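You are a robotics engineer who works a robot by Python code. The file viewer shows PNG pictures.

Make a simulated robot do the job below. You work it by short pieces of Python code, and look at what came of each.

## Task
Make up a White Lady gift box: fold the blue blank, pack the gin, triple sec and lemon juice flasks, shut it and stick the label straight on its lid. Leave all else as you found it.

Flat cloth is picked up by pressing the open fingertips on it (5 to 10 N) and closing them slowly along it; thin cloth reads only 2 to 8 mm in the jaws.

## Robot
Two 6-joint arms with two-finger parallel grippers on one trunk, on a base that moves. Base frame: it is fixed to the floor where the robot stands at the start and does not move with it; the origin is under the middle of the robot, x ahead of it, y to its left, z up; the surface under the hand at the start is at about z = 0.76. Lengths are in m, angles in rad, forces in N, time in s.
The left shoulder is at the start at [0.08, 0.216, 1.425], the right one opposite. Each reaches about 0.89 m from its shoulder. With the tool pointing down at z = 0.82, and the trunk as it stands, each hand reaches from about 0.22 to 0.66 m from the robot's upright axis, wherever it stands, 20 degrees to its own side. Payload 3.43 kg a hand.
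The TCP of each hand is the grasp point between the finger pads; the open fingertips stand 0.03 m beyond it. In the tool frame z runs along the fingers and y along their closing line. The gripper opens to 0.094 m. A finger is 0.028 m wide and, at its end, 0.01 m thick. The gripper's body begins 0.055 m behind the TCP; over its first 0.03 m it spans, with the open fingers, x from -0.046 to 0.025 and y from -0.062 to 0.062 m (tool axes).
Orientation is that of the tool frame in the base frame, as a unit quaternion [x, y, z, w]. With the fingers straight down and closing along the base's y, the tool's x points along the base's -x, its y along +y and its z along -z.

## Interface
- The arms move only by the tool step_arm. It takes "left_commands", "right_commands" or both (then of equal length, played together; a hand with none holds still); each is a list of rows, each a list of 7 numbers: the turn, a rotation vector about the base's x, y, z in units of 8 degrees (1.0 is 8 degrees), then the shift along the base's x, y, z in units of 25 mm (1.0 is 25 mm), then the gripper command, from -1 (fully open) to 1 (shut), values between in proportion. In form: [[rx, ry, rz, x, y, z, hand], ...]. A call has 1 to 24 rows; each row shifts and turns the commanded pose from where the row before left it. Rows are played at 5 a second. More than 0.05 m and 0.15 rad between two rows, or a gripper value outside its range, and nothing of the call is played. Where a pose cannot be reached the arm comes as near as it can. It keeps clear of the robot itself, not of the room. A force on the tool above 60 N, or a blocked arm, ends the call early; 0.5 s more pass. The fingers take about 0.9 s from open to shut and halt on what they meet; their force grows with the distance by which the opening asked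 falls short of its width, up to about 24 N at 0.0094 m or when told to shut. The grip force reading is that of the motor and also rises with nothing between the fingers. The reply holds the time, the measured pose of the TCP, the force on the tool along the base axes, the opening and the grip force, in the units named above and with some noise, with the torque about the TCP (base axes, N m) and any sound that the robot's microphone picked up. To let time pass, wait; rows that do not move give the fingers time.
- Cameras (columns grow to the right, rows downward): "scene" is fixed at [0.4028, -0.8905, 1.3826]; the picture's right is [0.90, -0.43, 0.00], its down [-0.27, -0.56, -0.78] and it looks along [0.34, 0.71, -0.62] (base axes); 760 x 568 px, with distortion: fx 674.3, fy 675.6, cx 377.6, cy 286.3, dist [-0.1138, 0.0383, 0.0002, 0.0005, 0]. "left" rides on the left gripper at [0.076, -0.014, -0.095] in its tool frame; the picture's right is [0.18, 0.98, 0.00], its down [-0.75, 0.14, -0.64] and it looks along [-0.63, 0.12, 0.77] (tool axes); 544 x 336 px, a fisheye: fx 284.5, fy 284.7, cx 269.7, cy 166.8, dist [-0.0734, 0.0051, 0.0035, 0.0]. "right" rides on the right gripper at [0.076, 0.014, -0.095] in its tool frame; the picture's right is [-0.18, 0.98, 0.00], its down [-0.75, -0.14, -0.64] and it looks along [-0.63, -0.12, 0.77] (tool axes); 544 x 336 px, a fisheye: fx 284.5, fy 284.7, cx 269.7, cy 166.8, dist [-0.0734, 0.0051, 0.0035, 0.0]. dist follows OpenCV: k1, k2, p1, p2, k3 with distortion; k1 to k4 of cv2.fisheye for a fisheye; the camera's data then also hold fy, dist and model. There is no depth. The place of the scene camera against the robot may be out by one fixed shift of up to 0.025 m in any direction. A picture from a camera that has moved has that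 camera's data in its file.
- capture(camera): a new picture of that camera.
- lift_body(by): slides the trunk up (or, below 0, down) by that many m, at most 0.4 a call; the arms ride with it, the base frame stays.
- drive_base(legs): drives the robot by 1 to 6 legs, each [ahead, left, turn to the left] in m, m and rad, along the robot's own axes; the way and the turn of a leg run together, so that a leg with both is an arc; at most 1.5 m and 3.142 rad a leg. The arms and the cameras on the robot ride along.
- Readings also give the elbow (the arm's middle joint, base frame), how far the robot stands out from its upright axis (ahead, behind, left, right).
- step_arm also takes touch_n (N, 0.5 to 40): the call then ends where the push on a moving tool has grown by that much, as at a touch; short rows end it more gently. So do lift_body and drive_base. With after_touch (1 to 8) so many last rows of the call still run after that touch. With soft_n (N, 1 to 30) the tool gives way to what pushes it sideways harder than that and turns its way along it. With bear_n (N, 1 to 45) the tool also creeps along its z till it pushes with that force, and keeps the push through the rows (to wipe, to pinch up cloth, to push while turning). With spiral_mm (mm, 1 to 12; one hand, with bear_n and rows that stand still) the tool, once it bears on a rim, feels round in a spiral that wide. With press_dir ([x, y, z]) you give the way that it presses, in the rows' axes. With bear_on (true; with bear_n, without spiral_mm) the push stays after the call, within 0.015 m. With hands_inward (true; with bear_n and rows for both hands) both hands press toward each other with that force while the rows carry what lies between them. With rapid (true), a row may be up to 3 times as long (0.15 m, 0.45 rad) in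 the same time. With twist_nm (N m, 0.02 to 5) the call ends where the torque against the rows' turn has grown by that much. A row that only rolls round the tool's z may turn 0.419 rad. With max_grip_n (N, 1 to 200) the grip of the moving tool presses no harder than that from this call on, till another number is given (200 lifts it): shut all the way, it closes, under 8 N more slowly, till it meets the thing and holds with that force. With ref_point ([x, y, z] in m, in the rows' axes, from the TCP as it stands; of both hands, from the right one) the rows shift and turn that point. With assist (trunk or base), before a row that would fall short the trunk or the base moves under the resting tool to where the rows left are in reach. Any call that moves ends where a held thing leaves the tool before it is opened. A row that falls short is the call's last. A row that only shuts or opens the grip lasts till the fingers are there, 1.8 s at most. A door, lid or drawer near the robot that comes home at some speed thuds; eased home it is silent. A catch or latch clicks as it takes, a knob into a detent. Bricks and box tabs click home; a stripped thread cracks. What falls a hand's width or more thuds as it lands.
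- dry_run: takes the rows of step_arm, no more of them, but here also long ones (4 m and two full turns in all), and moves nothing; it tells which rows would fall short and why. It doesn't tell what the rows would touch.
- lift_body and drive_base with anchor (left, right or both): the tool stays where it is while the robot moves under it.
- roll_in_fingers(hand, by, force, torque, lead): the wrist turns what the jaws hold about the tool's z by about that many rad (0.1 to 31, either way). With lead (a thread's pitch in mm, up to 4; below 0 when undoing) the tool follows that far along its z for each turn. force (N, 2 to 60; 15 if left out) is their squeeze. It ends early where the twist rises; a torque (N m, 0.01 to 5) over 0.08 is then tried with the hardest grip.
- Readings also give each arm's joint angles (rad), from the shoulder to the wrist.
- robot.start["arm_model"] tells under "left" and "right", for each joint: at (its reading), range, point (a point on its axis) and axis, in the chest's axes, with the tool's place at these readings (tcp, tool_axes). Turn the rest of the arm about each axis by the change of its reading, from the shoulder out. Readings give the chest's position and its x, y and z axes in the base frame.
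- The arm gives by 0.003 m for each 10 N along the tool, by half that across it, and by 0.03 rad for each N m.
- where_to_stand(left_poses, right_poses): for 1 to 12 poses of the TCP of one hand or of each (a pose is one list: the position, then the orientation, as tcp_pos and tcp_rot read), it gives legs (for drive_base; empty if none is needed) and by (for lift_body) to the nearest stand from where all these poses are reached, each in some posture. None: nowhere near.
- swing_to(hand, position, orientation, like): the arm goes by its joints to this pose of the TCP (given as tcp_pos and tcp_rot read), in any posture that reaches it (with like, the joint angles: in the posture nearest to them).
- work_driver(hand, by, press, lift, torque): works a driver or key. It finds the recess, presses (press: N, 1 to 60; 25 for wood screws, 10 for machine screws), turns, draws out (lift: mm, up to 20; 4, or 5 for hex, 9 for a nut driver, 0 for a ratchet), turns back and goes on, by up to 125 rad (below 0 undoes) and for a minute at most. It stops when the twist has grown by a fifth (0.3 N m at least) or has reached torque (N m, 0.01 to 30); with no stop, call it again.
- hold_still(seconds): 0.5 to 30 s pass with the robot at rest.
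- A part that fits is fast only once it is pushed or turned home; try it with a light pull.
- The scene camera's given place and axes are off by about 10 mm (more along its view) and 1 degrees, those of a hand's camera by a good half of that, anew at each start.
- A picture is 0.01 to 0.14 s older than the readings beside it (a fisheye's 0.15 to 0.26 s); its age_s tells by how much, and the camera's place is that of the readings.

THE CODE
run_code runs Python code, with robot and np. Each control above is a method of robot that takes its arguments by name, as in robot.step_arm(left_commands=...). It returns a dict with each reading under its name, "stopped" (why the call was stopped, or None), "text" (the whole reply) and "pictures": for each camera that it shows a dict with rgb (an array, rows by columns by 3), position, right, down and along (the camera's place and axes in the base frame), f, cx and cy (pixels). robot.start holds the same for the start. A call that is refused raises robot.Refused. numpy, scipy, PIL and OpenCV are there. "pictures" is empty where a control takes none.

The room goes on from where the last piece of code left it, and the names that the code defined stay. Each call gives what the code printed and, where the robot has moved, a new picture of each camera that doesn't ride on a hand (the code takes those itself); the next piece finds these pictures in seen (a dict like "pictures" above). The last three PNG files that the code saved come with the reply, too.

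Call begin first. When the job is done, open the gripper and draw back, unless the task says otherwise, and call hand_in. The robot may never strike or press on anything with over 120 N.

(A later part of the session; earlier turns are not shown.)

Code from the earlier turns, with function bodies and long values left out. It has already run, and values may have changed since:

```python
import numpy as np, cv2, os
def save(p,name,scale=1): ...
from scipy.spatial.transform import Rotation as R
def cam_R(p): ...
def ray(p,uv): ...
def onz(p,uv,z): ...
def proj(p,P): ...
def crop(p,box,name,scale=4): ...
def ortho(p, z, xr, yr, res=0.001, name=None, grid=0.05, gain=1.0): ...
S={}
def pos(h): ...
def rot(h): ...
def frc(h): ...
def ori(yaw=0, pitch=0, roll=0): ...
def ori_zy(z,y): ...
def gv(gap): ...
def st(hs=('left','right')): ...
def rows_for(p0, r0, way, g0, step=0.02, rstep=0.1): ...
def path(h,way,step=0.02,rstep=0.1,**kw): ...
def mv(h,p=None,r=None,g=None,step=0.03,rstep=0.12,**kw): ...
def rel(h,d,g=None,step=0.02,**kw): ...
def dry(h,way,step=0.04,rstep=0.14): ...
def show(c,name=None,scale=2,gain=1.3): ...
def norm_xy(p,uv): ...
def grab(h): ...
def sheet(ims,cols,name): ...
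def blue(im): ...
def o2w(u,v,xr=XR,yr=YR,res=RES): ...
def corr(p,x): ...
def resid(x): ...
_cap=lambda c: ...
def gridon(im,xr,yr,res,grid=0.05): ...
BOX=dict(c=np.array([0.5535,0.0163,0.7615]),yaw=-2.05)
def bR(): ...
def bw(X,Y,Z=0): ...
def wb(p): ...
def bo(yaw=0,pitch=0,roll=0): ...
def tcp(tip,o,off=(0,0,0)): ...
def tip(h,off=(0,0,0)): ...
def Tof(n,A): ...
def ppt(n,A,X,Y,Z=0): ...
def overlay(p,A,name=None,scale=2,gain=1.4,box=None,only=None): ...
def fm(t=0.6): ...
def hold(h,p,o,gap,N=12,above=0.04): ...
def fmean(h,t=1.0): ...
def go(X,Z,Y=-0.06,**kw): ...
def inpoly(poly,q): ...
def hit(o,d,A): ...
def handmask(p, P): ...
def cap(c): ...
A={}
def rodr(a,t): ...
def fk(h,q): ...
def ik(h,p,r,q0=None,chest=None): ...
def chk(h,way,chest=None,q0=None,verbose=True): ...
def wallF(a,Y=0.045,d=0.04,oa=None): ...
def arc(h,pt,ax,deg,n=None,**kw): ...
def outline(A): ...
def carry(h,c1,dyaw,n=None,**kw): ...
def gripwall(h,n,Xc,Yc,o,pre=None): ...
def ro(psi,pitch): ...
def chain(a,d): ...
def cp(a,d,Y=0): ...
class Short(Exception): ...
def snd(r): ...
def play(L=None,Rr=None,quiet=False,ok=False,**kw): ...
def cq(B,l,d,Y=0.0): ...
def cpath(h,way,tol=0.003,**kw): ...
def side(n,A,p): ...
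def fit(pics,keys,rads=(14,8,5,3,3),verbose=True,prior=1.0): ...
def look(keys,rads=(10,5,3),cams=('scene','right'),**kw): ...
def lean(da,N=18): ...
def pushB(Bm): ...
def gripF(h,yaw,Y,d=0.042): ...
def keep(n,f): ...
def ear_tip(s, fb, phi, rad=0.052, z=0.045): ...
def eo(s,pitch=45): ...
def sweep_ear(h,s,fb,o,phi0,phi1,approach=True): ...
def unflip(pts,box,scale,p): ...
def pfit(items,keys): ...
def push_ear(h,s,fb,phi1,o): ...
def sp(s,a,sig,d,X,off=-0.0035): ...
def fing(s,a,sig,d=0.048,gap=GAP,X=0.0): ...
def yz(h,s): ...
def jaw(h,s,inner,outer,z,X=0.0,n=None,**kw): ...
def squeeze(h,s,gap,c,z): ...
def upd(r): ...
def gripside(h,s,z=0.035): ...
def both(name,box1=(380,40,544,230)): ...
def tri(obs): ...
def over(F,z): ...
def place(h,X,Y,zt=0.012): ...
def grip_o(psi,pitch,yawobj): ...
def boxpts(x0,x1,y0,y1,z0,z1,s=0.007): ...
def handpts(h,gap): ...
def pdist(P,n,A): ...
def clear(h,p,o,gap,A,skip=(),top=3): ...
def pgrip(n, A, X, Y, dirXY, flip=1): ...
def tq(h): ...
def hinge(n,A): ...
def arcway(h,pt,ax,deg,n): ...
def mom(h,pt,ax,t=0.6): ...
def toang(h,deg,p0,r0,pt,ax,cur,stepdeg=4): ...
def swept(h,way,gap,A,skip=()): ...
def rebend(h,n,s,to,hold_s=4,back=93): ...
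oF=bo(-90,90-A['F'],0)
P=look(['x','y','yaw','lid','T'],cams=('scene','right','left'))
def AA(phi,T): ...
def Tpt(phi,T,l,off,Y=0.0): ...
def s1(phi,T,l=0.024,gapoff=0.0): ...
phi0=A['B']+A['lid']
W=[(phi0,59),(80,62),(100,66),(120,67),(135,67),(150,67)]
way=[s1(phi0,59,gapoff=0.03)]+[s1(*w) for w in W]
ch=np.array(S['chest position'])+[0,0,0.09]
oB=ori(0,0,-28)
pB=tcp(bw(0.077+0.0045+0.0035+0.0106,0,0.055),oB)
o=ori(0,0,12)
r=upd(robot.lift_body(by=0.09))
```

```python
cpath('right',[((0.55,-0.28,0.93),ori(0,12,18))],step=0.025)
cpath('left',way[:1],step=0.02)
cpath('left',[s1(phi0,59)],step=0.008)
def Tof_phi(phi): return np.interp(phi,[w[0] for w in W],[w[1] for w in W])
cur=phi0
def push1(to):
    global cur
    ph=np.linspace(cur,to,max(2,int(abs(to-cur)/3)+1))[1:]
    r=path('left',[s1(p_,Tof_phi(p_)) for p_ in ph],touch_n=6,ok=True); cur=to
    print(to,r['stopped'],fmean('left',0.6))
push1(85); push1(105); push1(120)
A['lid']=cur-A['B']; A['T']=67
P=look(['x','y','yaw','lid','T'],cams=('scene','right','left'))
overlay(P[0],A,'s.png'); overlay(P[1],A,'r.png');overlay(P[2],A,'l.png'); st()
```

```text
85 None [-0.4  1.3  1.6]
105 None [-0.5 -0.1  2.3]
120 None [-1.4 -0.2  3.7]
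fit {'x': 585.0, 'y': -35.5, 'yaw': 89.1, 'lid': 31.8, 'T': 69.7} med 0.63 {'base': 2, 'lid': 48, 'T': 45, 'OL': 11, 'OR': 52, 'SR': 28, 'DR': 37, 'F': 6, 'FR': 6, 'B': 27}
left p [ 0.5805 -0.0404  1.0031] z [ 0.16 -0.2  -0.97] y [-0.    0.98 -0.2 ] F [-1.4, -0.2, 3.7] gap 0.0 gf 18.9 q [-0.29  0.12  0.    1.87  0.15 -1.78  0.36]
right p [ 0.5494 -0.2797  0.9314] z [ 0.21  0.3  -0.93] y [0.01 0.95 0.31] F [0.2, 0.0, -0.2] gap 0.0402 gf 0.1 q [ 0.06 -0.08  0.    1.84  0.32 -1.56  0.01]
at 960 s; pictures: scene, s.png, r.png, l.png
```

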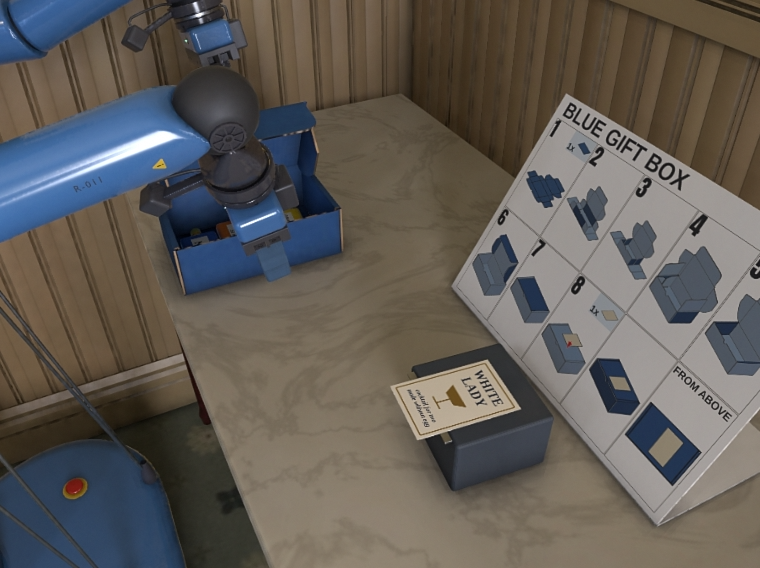

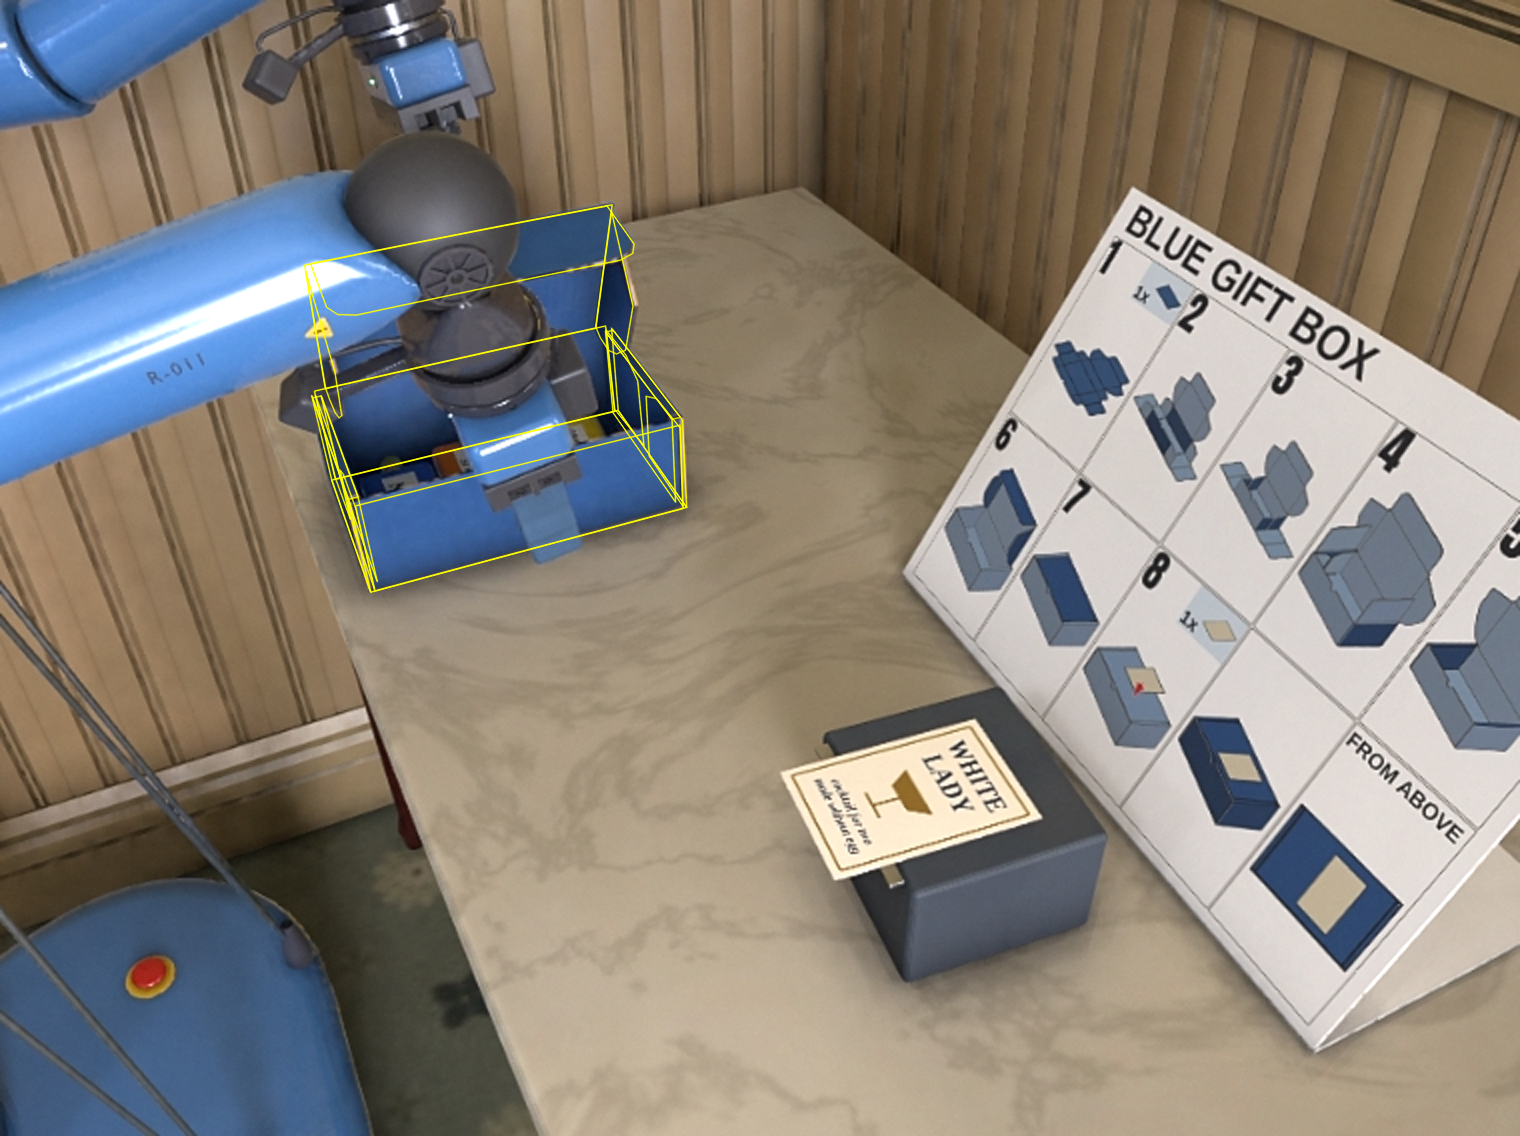

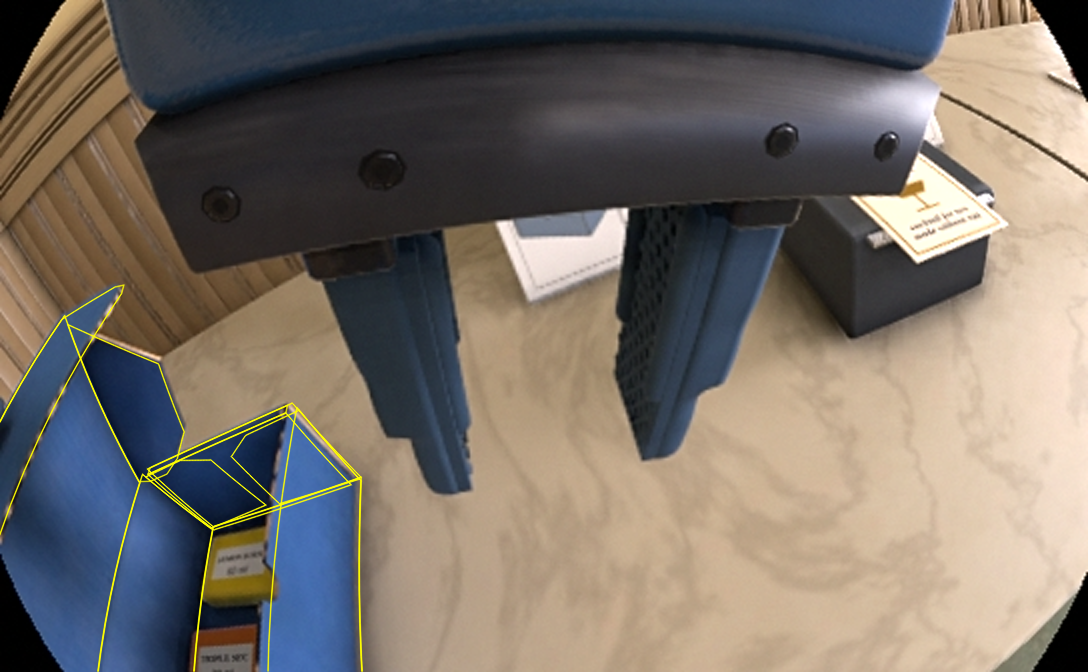

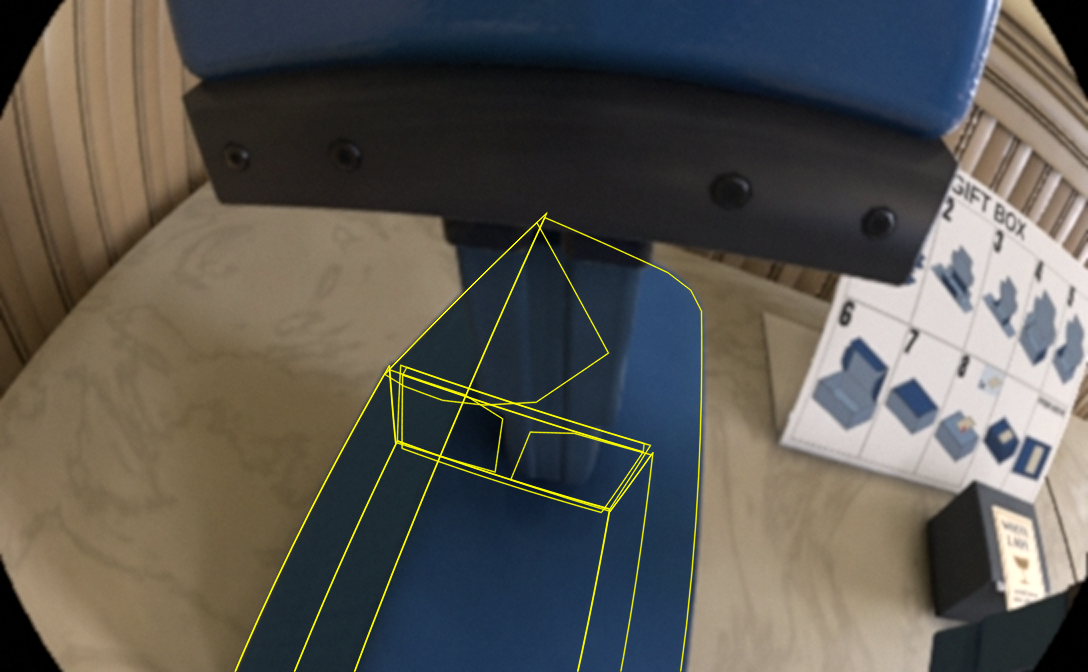

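```python
BOX['c'][1]=-0.0325; BOX['yaw']=89.5
push1(135)
push1(150)
A['lid']=cur-A['B']; A['T']=69
P=look(['y','B','lid','T'],cams=('scene','right','left'))
overlay(P[0],A,'s.png'); overlay(P[1],None,'r.png',gain=1.8);overlay(P[2],A,'l.png'); st()
```

```text
135 None [-0.3 -2.2  3.6]
150 None [-0.1 -1.2  2.1]
fit {'y': -30.3, 'B': 92.3, 'lid': 55.8, 'T': 70.2} med 0.58 {'base': 2, 'lid': 55, 'T': 53, 'OL': 10, 'OR': 25, 'SR': 5, 'DR': 11, 'F': 6, 'FR': 6, 'B': 32}
left p [ 0.5808 -0.1038  0.9376] z [ 0.12 -0.03 -0.99] y [-0.    1.   -0.03] F [-0.1, -1.2, 2.1] gap 0.0 gf 18.8 q [-0.5   0.21  0.    1.56 -0.02 -1.66  0.51]
right p [ 0.5496 -0.2798  0.9312] z [ 0.21  0.3  -0.93] y [0.01 0.95 0.31] F [0.1, -0.3, 0.1] gap 0.0402 gf 0.0 q [ 0.06 -0.08  0.    1.84  0.32 -1.56  0.01]
at 966 s; pictures: scene, s.png, r.png, l.png
```

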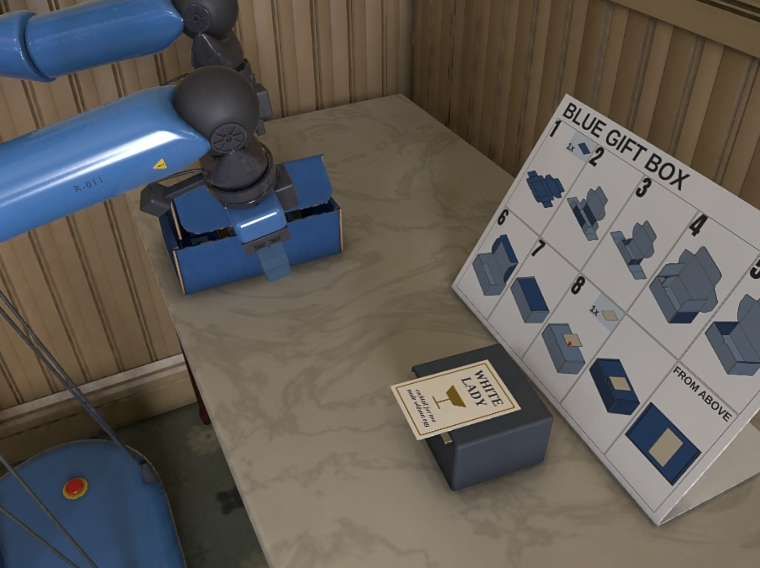

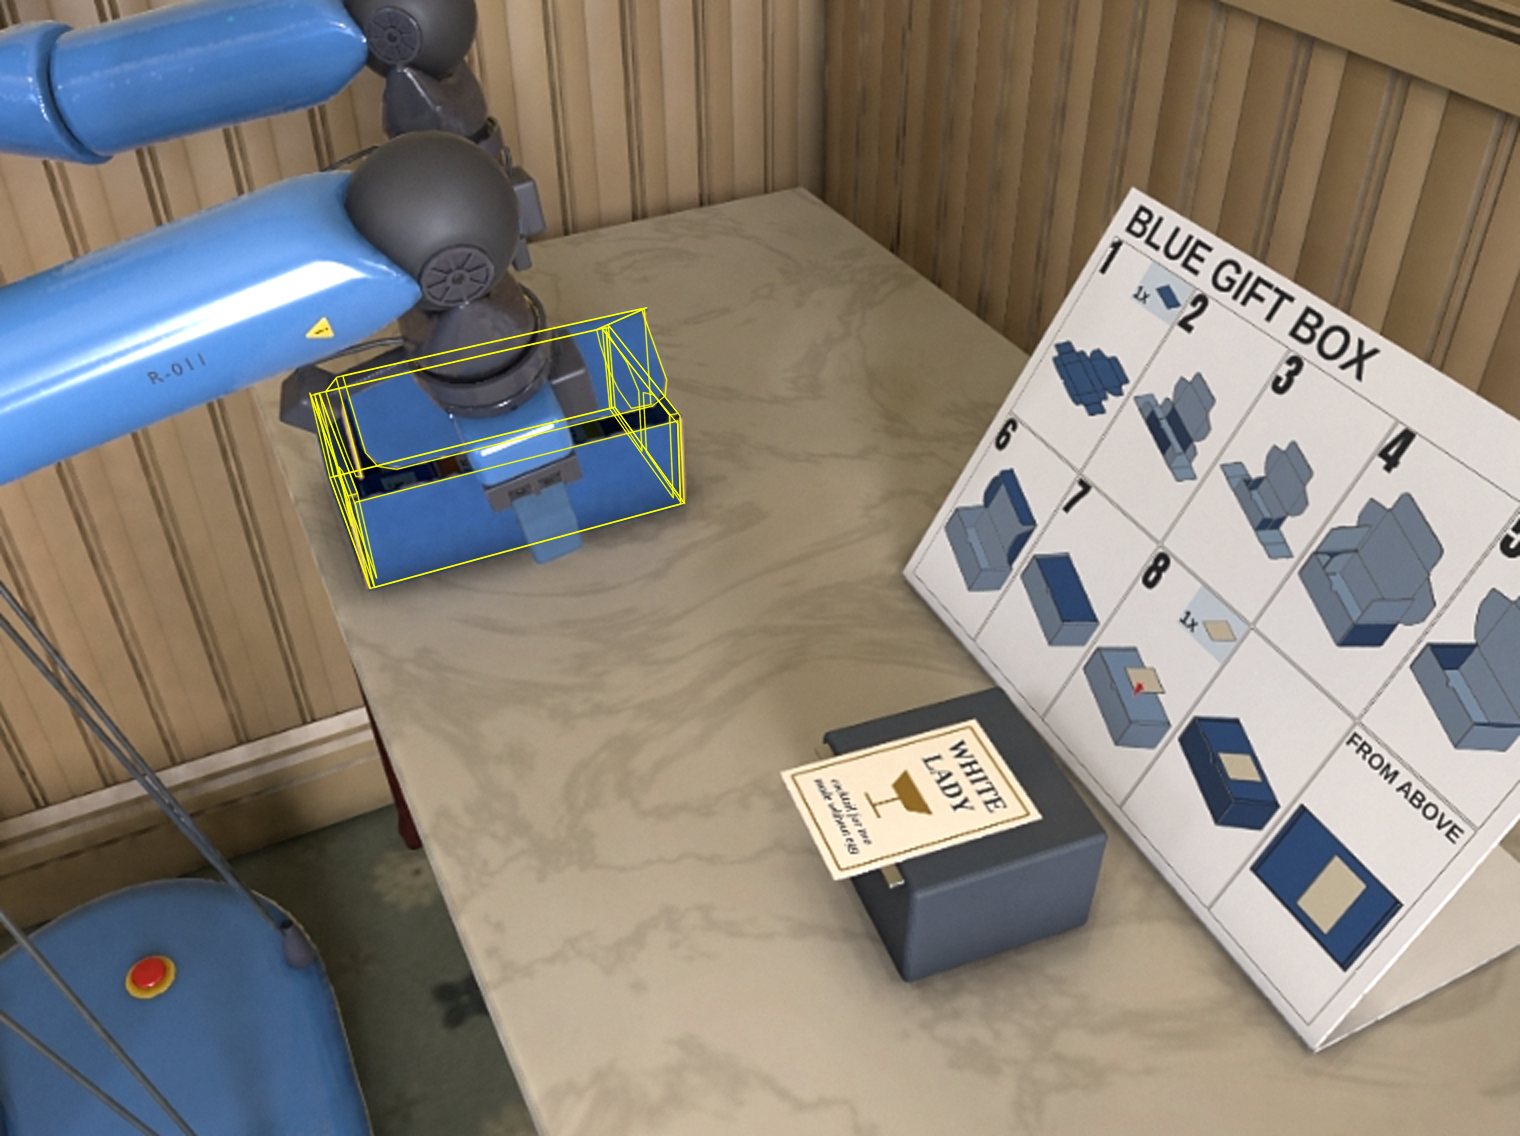

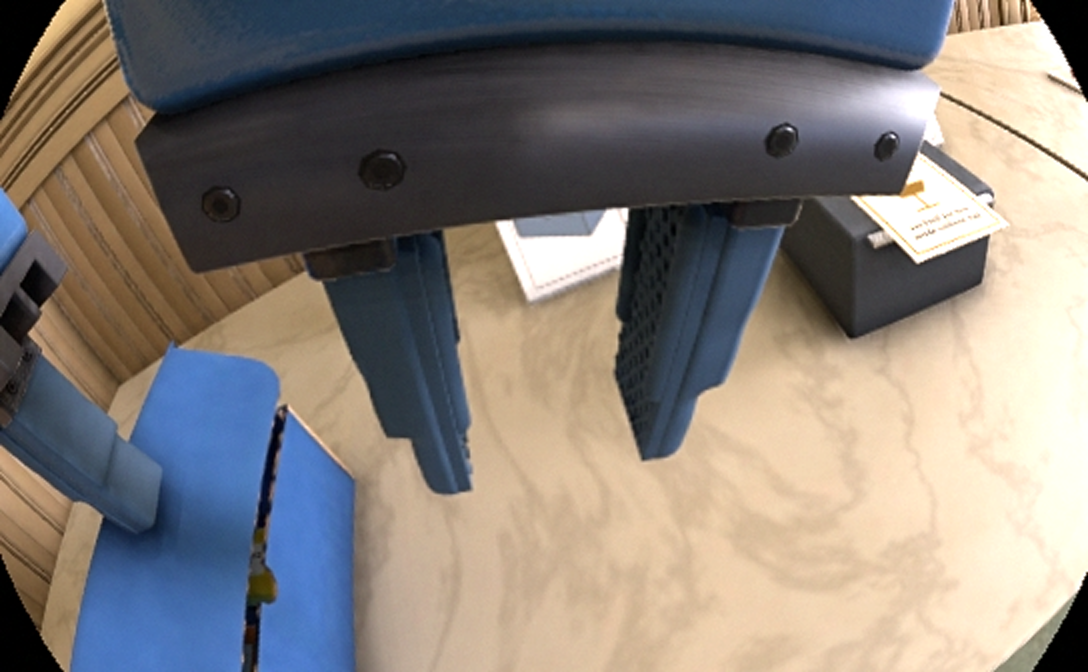

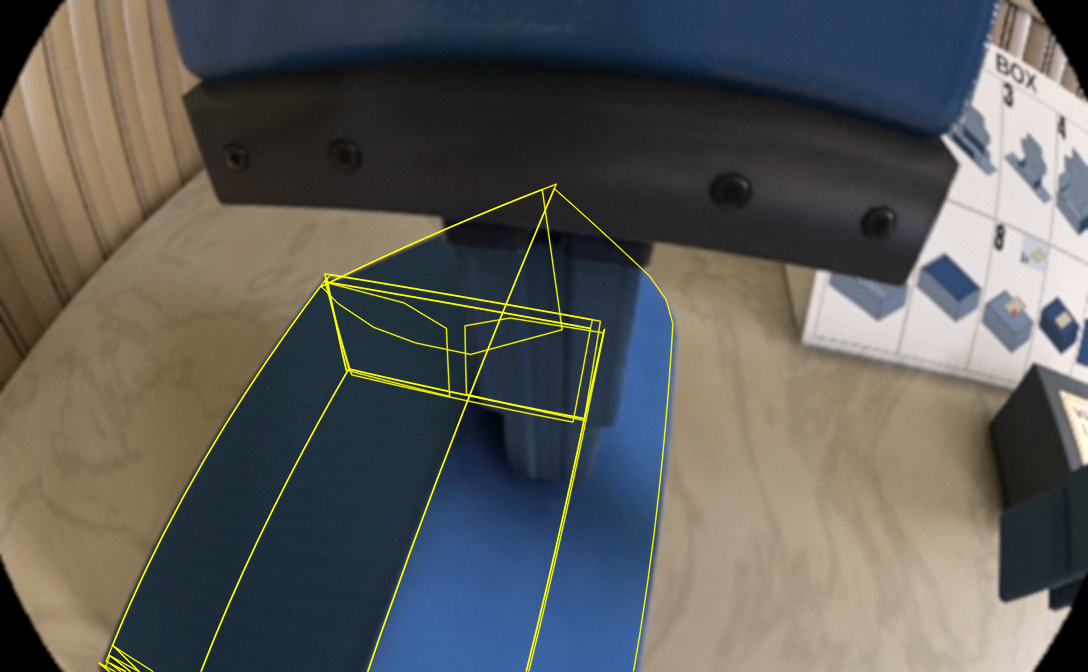

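```python
A['B']=85.5
upd(robot.hold_still(seconds=3))
ph=np.linspace(150,105,12)[1:]
path('left',[s1(p_,Tof_phi(p_)) for p_ in ph]); print(frc('left'))
cpath('left',[(pos('left')+[0,0.04,0.015],ori(0,12,-20)),((0.58,0.15,0.98),ori(0,8,-28))],step=0.02)
upd(robot.hold_still(seconds=1))
A['lid']=112-85.5; A['T']=60; BOX['c'][1]=-0.032
P=[cap(c) for c in ('scene','right','left')]
fit(P,['lid','T'],(14,8,5)); fit(P,['x','y','yaw','B','lid','T'],(6,4,3))
overlay(P[0],A,'s.png'); overlay(P[1],A,'r.png',gain=1.8);overlay(P[2],A,'l.png',gain=2); st()
```

```text
[-0.2 -0.1 -0.9]
fit {'lid': 41.0, 'T': 59.4} med 0.82 {'base': 2, 'lid': 37, 'T': 55, 'OL': 13, 'OR': 45, 'SR': 23, 'DR': 37, 'F': 6, 'FR': 6}
fit {'x': 585.5, 'y': -26.7, 'yaw': 88.6, 'B': 91.5, 'lid': 34.2, 'T': 61.7} med 0.51 {'base': 2, 'lid': 37, 'T': 55, 'OL': 12, 'OR': 45, 'SR': 23, 'DR': 40, 'F': 6, 'FR': 6}
left p [0.5817 0.1475 0.9798] z [ 0.14 -0.47 -0.87] y [ 0.01  0.88 -0.47] F [0.7, 0.2, 0.9] gap 0.0 gf 18.5 q [ 0.34  0.12  0.    1.73  0.53 -1.84 -0.16]
right p [ 0.5498 -0.2796  0.9312] z [ 0.21  0.3  -0.93] y [0.01 0.95 0.31] F [0.0, -0.2, 0.5] gap 0.0402 gf 0.0 q [ 0.06 -0.08  0.    1.84  0.32 -1.56  0.01]
at 975 s; pictures: scene, s.png, r.png, l.png
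```

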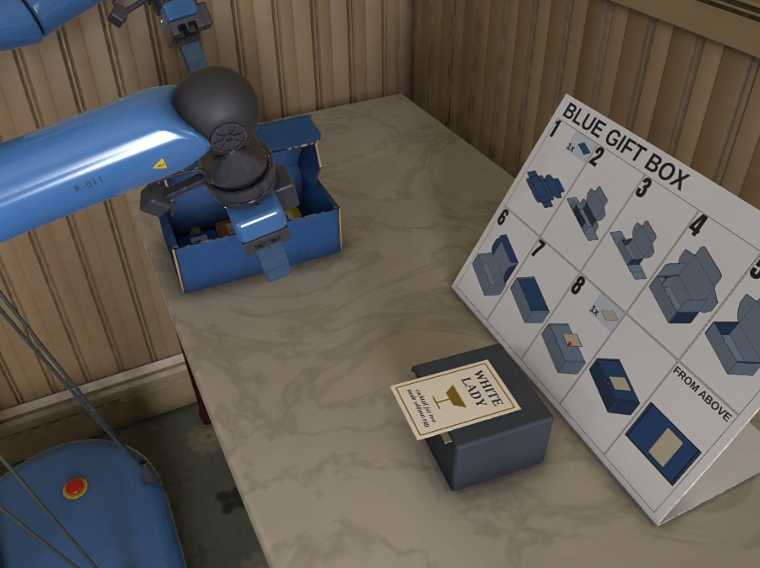

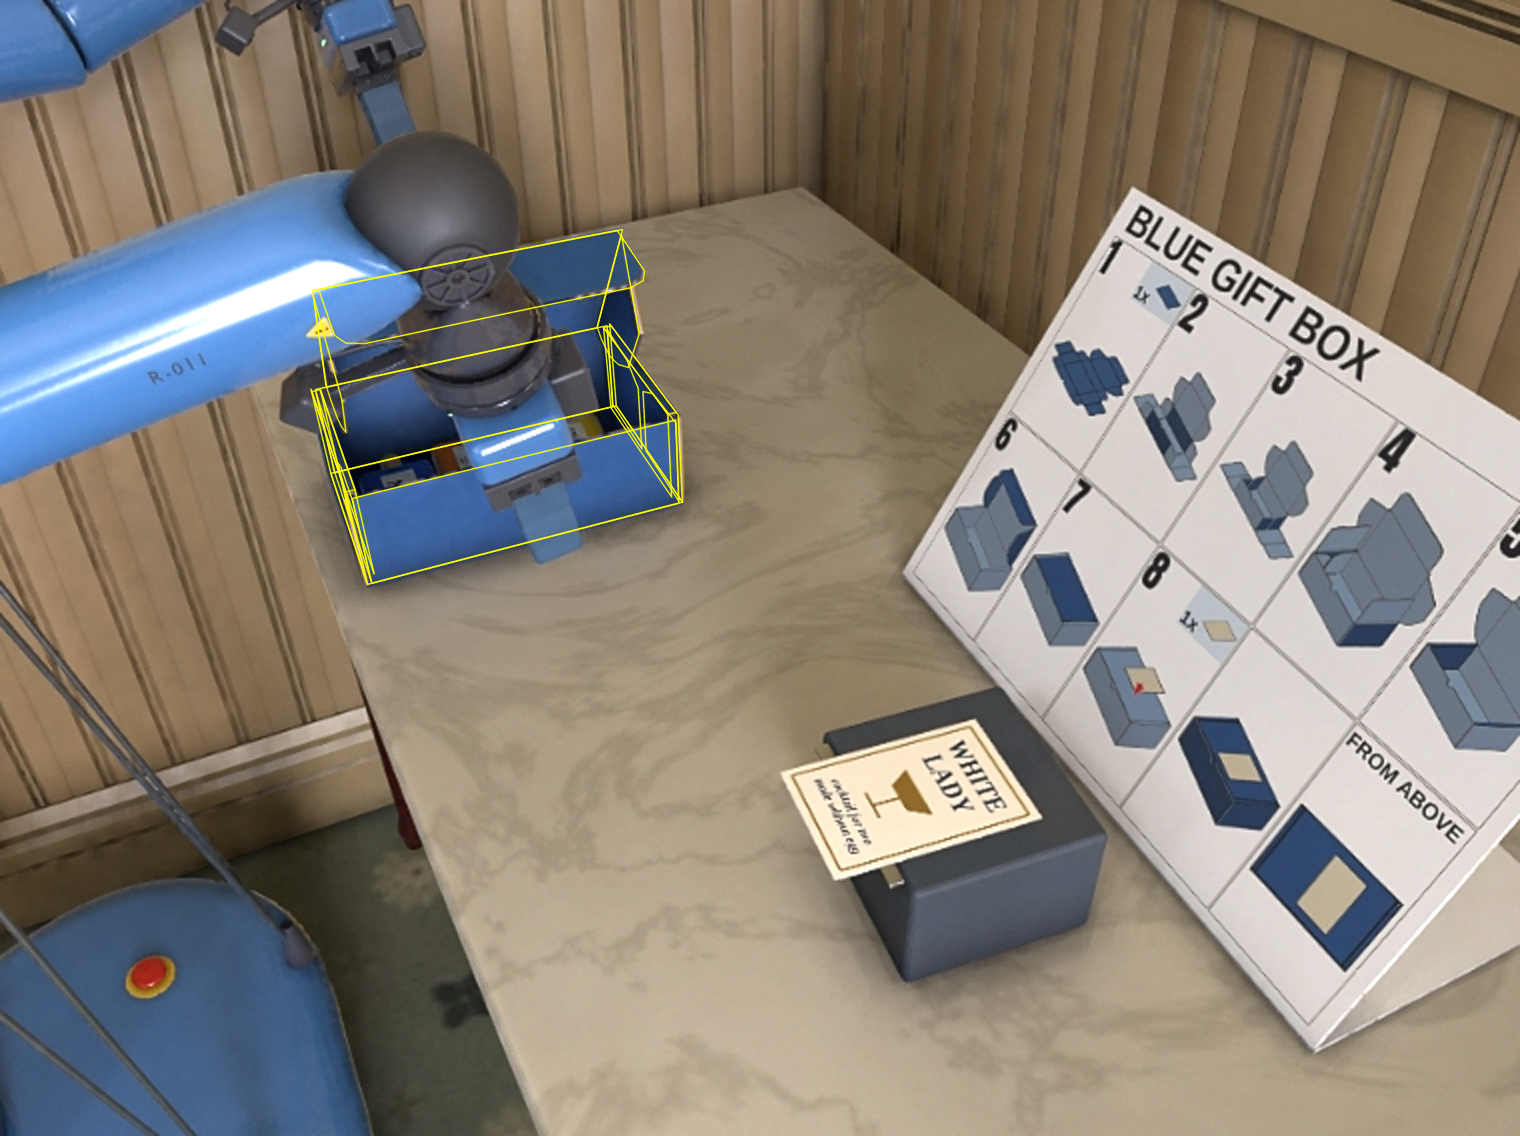

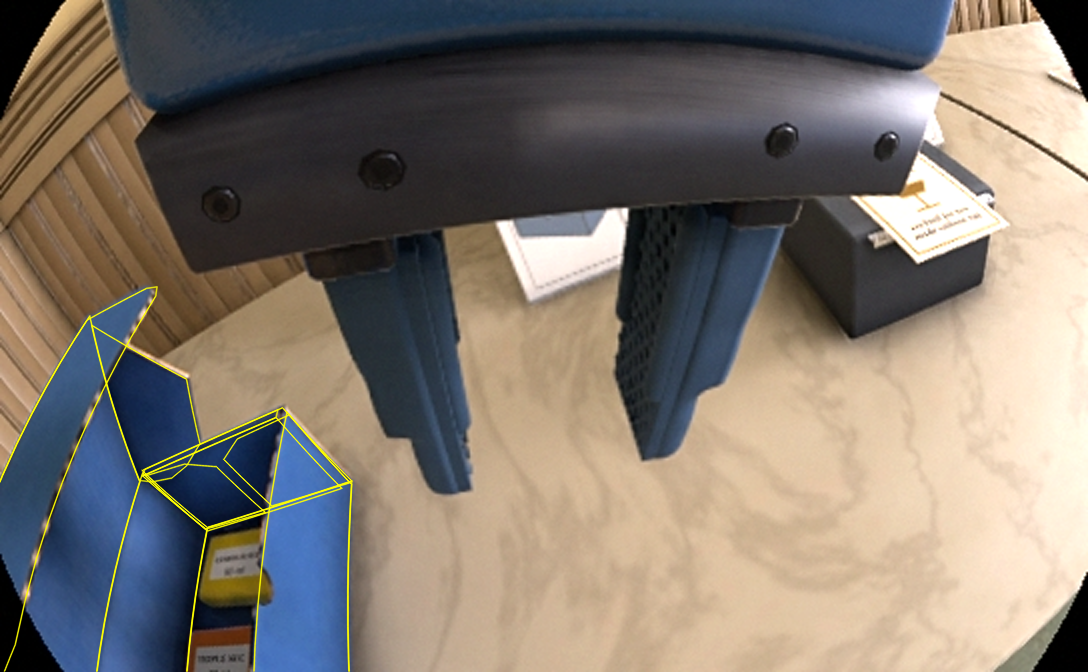

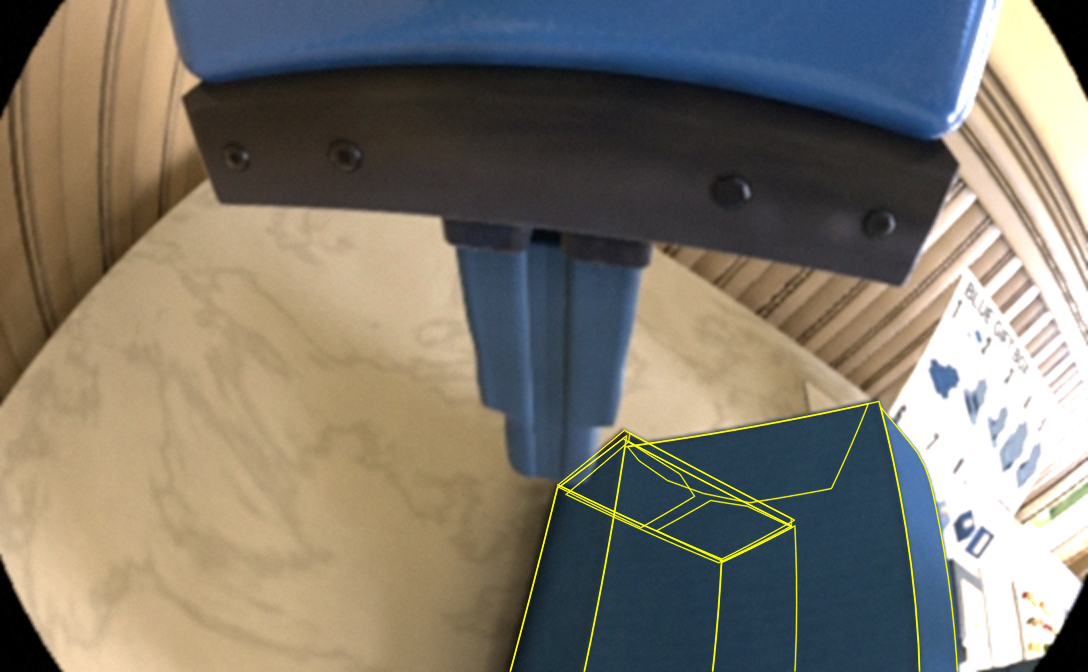

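```python
oB=R.from_euler('z',BOX['yaw']-90,degrees=True)*ori(0,0,-28)
wayB=[(tcp(bw(0.115,0,0.10),oB),oB),(tcp(bw(0.104,0,0.022),oB),oB)]
swept('left',wayB,0,A)
cpath('left',wayB,step=0.02)
r=mv('left',tcp(bw(0.0895,0,0.022),oB),oB,step=0.003); print(fmean('left',0.6))
from scipy.optimize import fsolve
def tipXZ(phi,T): return wb(ppt('T',AA(phi,T),0.374,0))[[0,2]]
def solveT(X,Z): return fsolve(lambda v:tipXZ(*v)-[X,Z],[150,95])
GAP=0.07; LB=0.036
def oR(roll): return R.from_euler('z',BOX['yaw']-90,degrees=True)*ori(0,0,roll)
def s2(phi,T,roll=12,off=0.0):
    o=oR(roll); return tcp(Tpt(phi,T,LB,0.0015+0.002+off),o,(0,-GAP/2,-0.001)),o
Bk=A['B']
for B in (91.5,88,85.5):
    A['B']=B; print(B,[np.round(solveT(X,Z),1) for X,Z in((-0.069,0.092),(-0.069,0.078),(-0.070,0.068),(-0.073,0.058))])
A['B']=88
for w in [(126,61),(134,72),(141,85),(145,96),tuple(solveT(-0.069,0.092)),tuple(solveT(-0.069,0.078)),tuple(solveT(-0.073,0.058))]:
    p,o=s2(*w); print(np.round(w,1),np.round(wb(p+o.apply([0,-GAP/2,0.03])),3),np.round(wb(p+o.apply([0,GAP/2,0.03])),3),clear('right',p,o,GAP,AA(*w),top=4))
A['B']=Bk
P=[cap(c) for c in ('scene','right','left')]
fit(P,['x','y','yaw','B','lid','T'],(6,4,3)); overlay(P[2],A,'l.png',gain=2)
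```

```text
f-/lid 0.101 wrist/wall 0.101 f+/lid 0.105
    f-/lid 0.072 f-/B 0.075 f+/lid 0.076
    f-/lid 0.042 f-/B 0.042 f+/lid 0.047
    f-/lid 0.028 f-/B 0.028 f+/B 0.037
    f-/B 0.024 f-/lid 0.029 f+/B 0.033
    f-/B 0.019 f+/table 0.020 f-/table 0.025
[-0.5  0.3 -0.1]
91.5 [array([146. , 106.7]), array([151.5, 107.3]), array([155.5, 106.2]), array([159.7, 102.9])]
88 [array([146.6, 102.8]), array([151.9, 103.4]), array([155.9, 102.3]), array([160.,  99.])]
85.5 [array([147., 100.]), array([152.2, 100.6]), array([156.1,  99.5]), array([160.2,  96.2])]
[126  61] [-0.043  0.     0.196] [0.025 0.    0.211] f-/T 0.003 f+/lid 0.034 f+/T 0.035 f-/lid 0.036
[134  72] [-0.057  0.     0.171] [0.011 0.    0.186] f-/T 0.003 f+/lid 0.026 f+/T 0.034 f-/lid 0.036
[141  85] [-0.063  0.     0.147] [0.006 0.    0.162] f-/T 0.003 f+/lid 0.019 f-/lid 0.032 f+/T 0.038
[145  96] [-0.062 -0.     0.133] [0.006 0.    0.147] f-/T 0.004 f+/lid 0.015 f-/lid 0.026 f+/T 0.044
[146.6 102.8] [-0.06  -0.     0.126] [ 0.009 -0.     0.141] f-/T 0.003 f+/lid 0.014 f-/lid 0.023 f+/T 0.048
[151.9 103.4] [-0.063  0.     0.113] [0.005 0.    0.128] f-/T 0.003 f+/lid 0.009 f-/lid 0.019 f-/F 0.036
[160.  99.] [-0.07   0.     0.094] [-0.001  0.     0.108] f+/lid 0.001 f-/T 0.003 f-/F 0.016 f-/lid 0.017
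fit {'x': 585.0, 'y': -27.3, 'yaw': 88.8, 'B': 92.5, 'lid': 33.0, 'T': 61.7} med 0.44 {'base': 2, 'lid': 17, 'T': 29, 'OL': 11, 'OR': 45, 'SR': 23, 'DR': 24, 'F': 6, 'FR': 6}
at 980 s; pictures: scene, l.png
```

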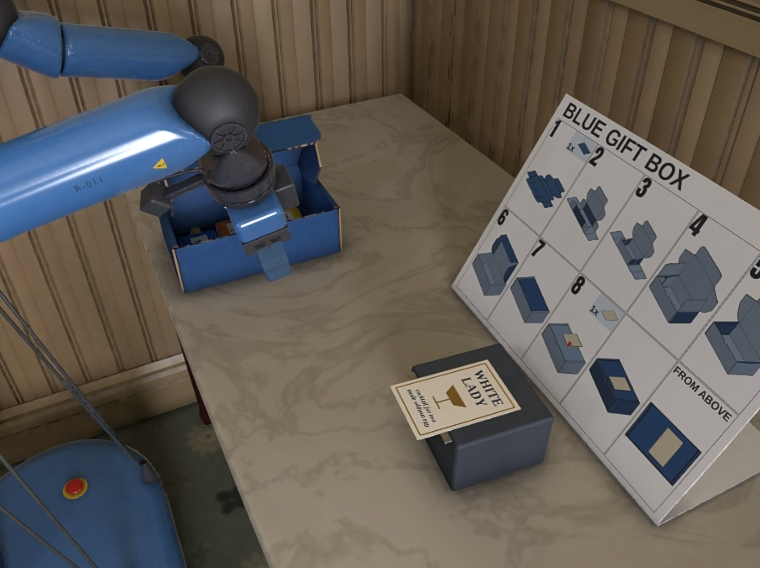

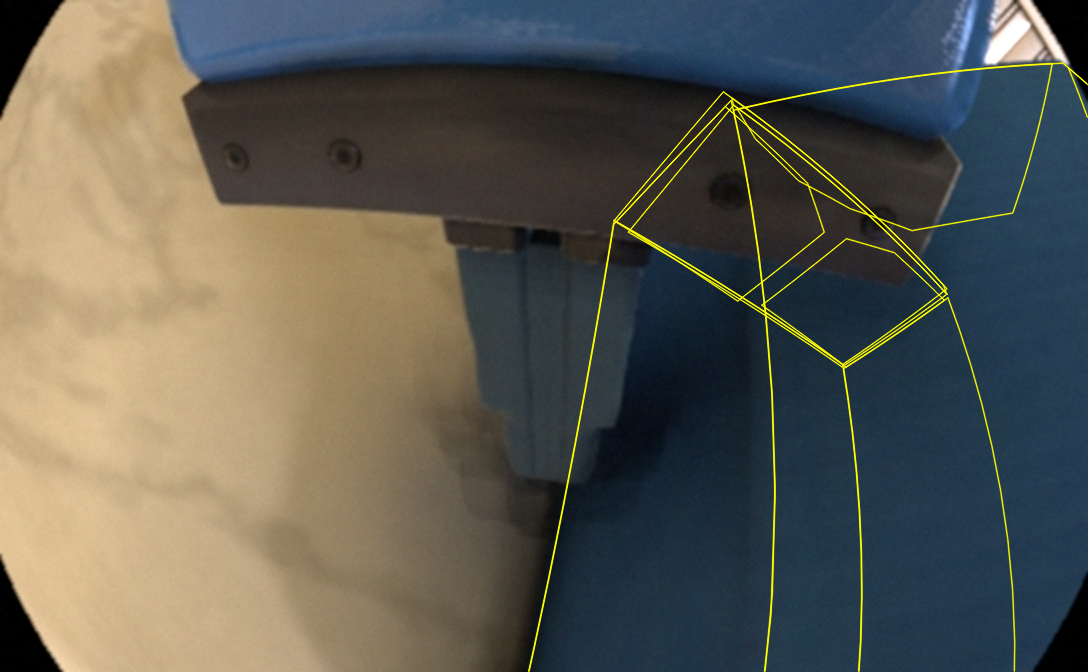

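```python
phiN=A['B']+A['lid']; print(phiN)
p,o=s2(phiN,61,off=0.03)
way=[(np.array([0.575,-0.22,1.02]),ori(0,5,14),gv(GAP)),(p,o)]
swept('right',way,GAP,A); chk('right',way)
cpath('right',way,step=0.02)
cpath('right',[s2(phiN,61,off=0.002)],step=0.006)
print(fmean('right',0.6))
A['B']=90
def seg(w0,w1,n,**kw):
    return path('right',[s2(*(np.array(w0)+(np.array(w1)-np.array(w0))*i/n)) for i in range(1,n+1)],**kw)
seg((phiN,61),(134,72),5); print(fmean('right',0.6),frc('left'))
seg((134,72),(140,85),5); print(fmean('right',0.6),frc('left'))
A['B']=88
seg((140,85),(144,96),5); print(fmean('right',0.6),frc('left'))
A.update(lid=144-88,T=96)
P=[cap(c) for c in ('scene','right','left')]
fit(P,['y','B','lid','T'],(8,5,3))
overlay(P[0],A,'s.png',scale=4,box=(130,130,400,330)); overlay(P[1],A,'r.png',gain=1.8);overlay(P[2],A,'l.png',gain=2); st()
```

```text
125.51822475583504
    f+/T 0.098 f-/disp 0.126 body/T 0.130
    f+/T 0.081 body/T 0.136 f+/lid 0.150
    f+/T 0.078 f+/lid 0.136 f-/T 0.140
    f+/T 0.052 f+/lid 0.086 f-/T 0.088
    f-/T 0.044 f+/T 0.046 f+/lid 0.048
    f-/T 0.033 f-/lid 0.049 f+/T 0.052
[ 0.575 -0.22   1.02 ] q [-0.13  0.12  1.92  0.24 -1.91  0.24] err 0.000 elbow [ 0.26 -0.31  1.11] wrist [ 0.56 -0.27  1.22]
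[ 0.585 -0.051  1.024] q [-0.51  0.34  1.63  0.19 -1.87  0.6 ] err 0.000 elbow [ 0.32 -0.24  1.13] wrist [ 0.58 -0.09  1.22]
[ 0.5  0.2 -0.8]
[ 0.4 -0.3  1.2] [-0.2  0.3  0.2]
[-0.2 -1.5  1.8] [ 0.3 -0.2  0.1]
[ 2.3 -4.2  3.1] [0.1 1.8 0. ]
fit {'y': -21.7, 'B': 91.7, 'lid': 54.6, 'T': 91.6} med 0.43 {'base': 1, 'B': 6, 'lid': 46, 'T': 42, 'OL': 34, 'SL': 1, 'DL': 12, 'OR': 18, 'SR': 6, 'DR': 6}
left p [0.5875 0.0772 0.8085] z [-0.01 -0.46 -0.89] y [ 0.02  0.89 -0.46] F [0.1, 1.8, 0.0] gap 0.0 gf 18.9 q [ 0.15  0.24  0.    1.04  0.48 -1.4  -0.29]
right p [ 0.5846 -0.0615  0.9319] z [ 0.    0.21 -0.98] y [0.02 0.98 0.21] F [2.3, -4.2, 3.1] gap 0.0707 gf 1.8 q [-0.49  0.29  0.    1.42  0.18 -1.61  0.53]
at 991 s; pictures: scene, s.png, r.png, l.png
```

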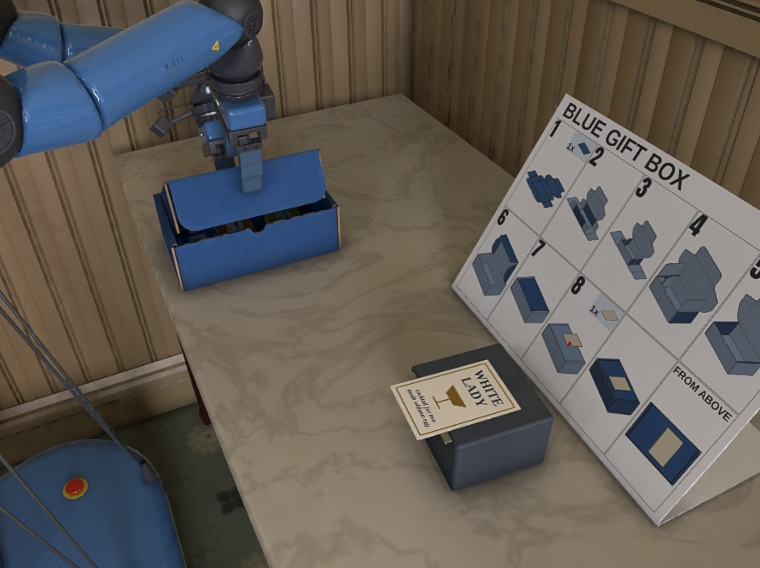

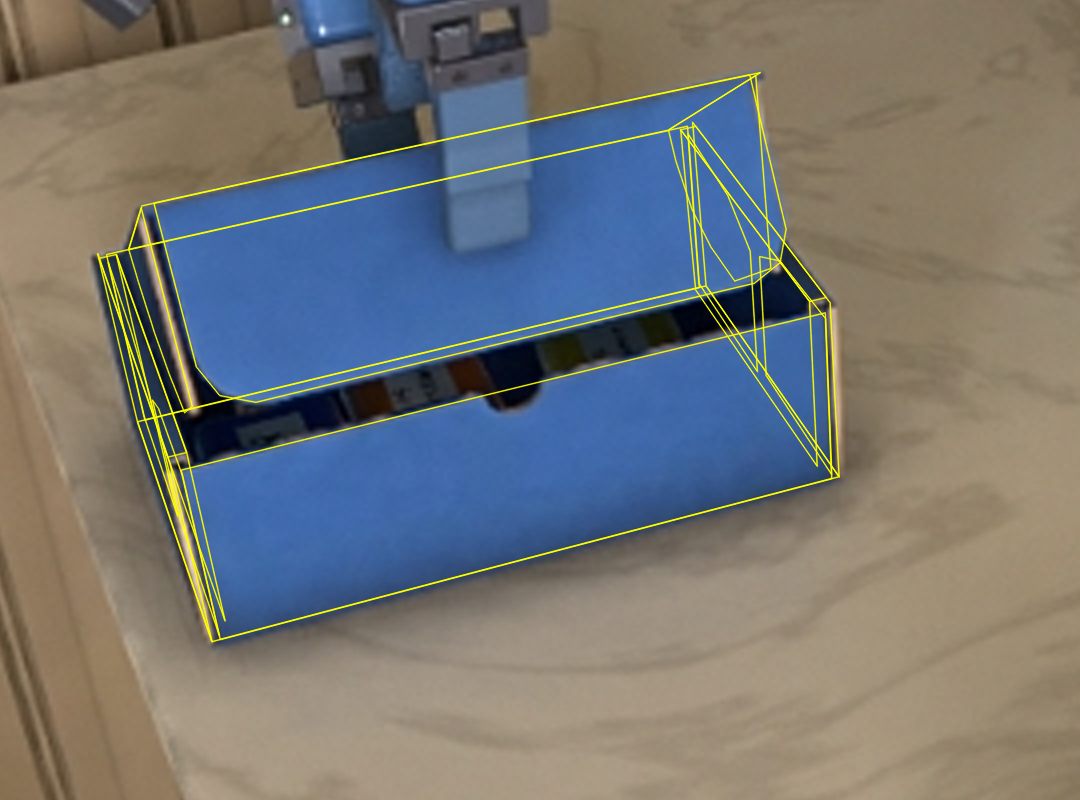

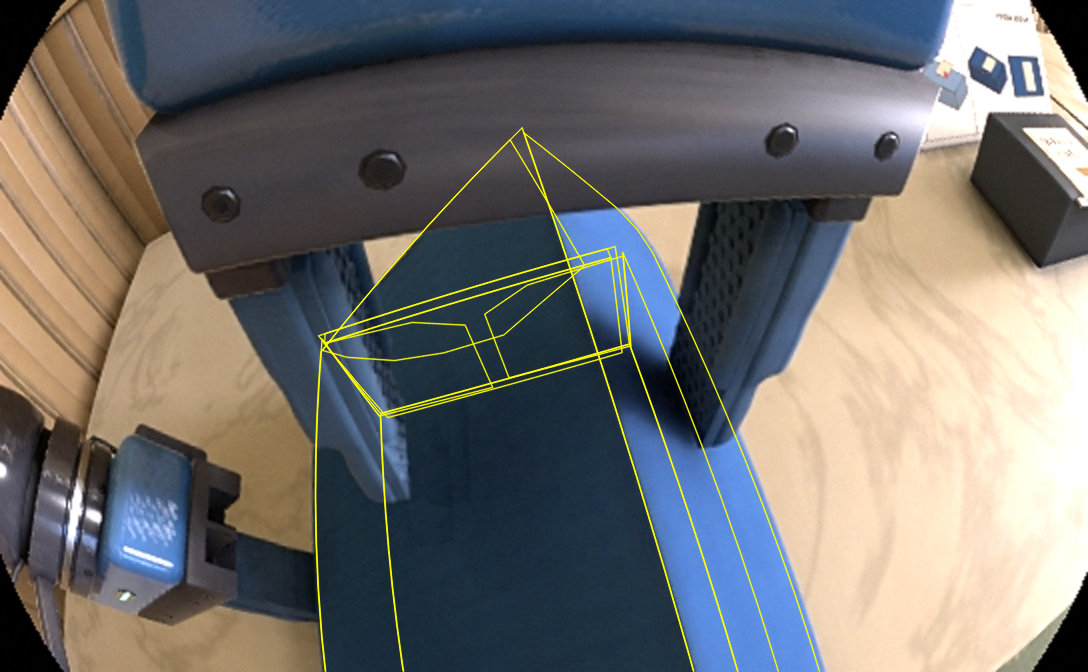

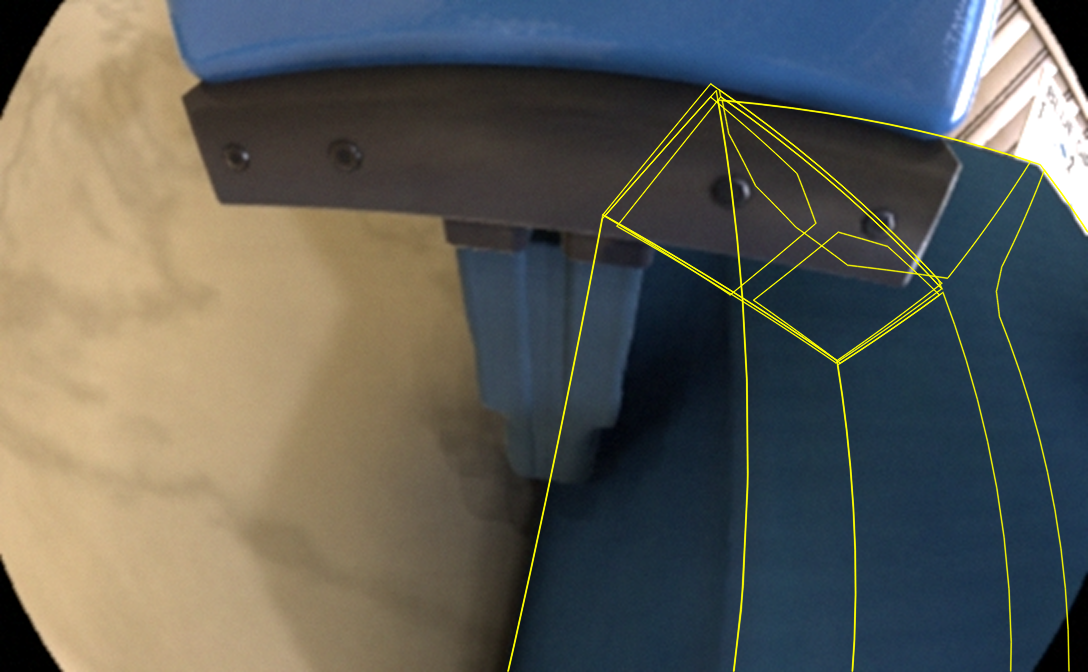

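```python
def edgeB(): return pos('right')+rot('right').apply([0,-GAP/2,0.030])
def contact():
    Rr,t=Tof('T',A); return Rr.inv().apply(edgeB()-t)
def state(): print('phi %.1f T %.1f B %.1f tip'%(A['B']+A['lid'],A['T'],A['B']),np.round(tipXZ(A['B']+A['lid'],A['T']),4),'contact',np.round(contact()-[0.3025,0,0],4),'Ftop',np.round(wb(ppt('F',A,-0.1525,0))[[0,2]],4))
state()
def goT(X,Z,n=4,**kw):
    c=contact(); w0=np.array([A['B']+A['lid'],A['T']]); w1=solveT(X,Z); e0=edgeB(); p0=pos('right'); way=[]
    for i in range(1,n+1):
        w=w0+(w1-w0)*i/n; way.append((p0+ppt('T',AA(*w),*c)-e0,None))
    r=path('right',way,**kw); A.update(lid=w1[0]-A['B'],T=w1[1]); print(r['stopped'],fmean('right',0.6),frc('left')); return r
def see(keys=('y','B','lid','T'),pics=True):
    global P
    P=[cap(c) for c in ('scene','right','left')]
    fit(P,list(keys),(6,4,3)); state()
    if pics: overlay(P[0],A,'s.png',scale=4,box=(130,130,400,330),only=('T','lid','F')); overlay(P[1],A,'r.png',gain=1.8,only=('T','lid','F'))
goT(-0.070,0.090,n=6); see()
```

```text
phi 146.3 T 91.6 B 91.7 tip [-0.0865  0.099 ] contact [ 0.0315 -0.0003 -0.0032] Ftop [-0.0796  0.0755]
None [ 1.  -5.1  2.3] [-0.5  2.7  0.4]
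fit {'y': -19.3, 'B': 92.3, 'lid': 54.5, 'T': 105.8} med 0.32 {'base': 1, 'B': 5, 'lid': 44, 'T': 26, 'OL': 32, 'SL': 2, 'DL': 12, 'OR': 19, 'SR': 7, 'DR': 8, 'F': 17}
phi 146.8 T 105.8 B 92.3 tip [-0.0714  0.0902] contact [ 0.032  -0.0004 -0.0032] Ftop [-0.0796  0.0755]
at 993 s; pictures: scene, s.png, r.png
```

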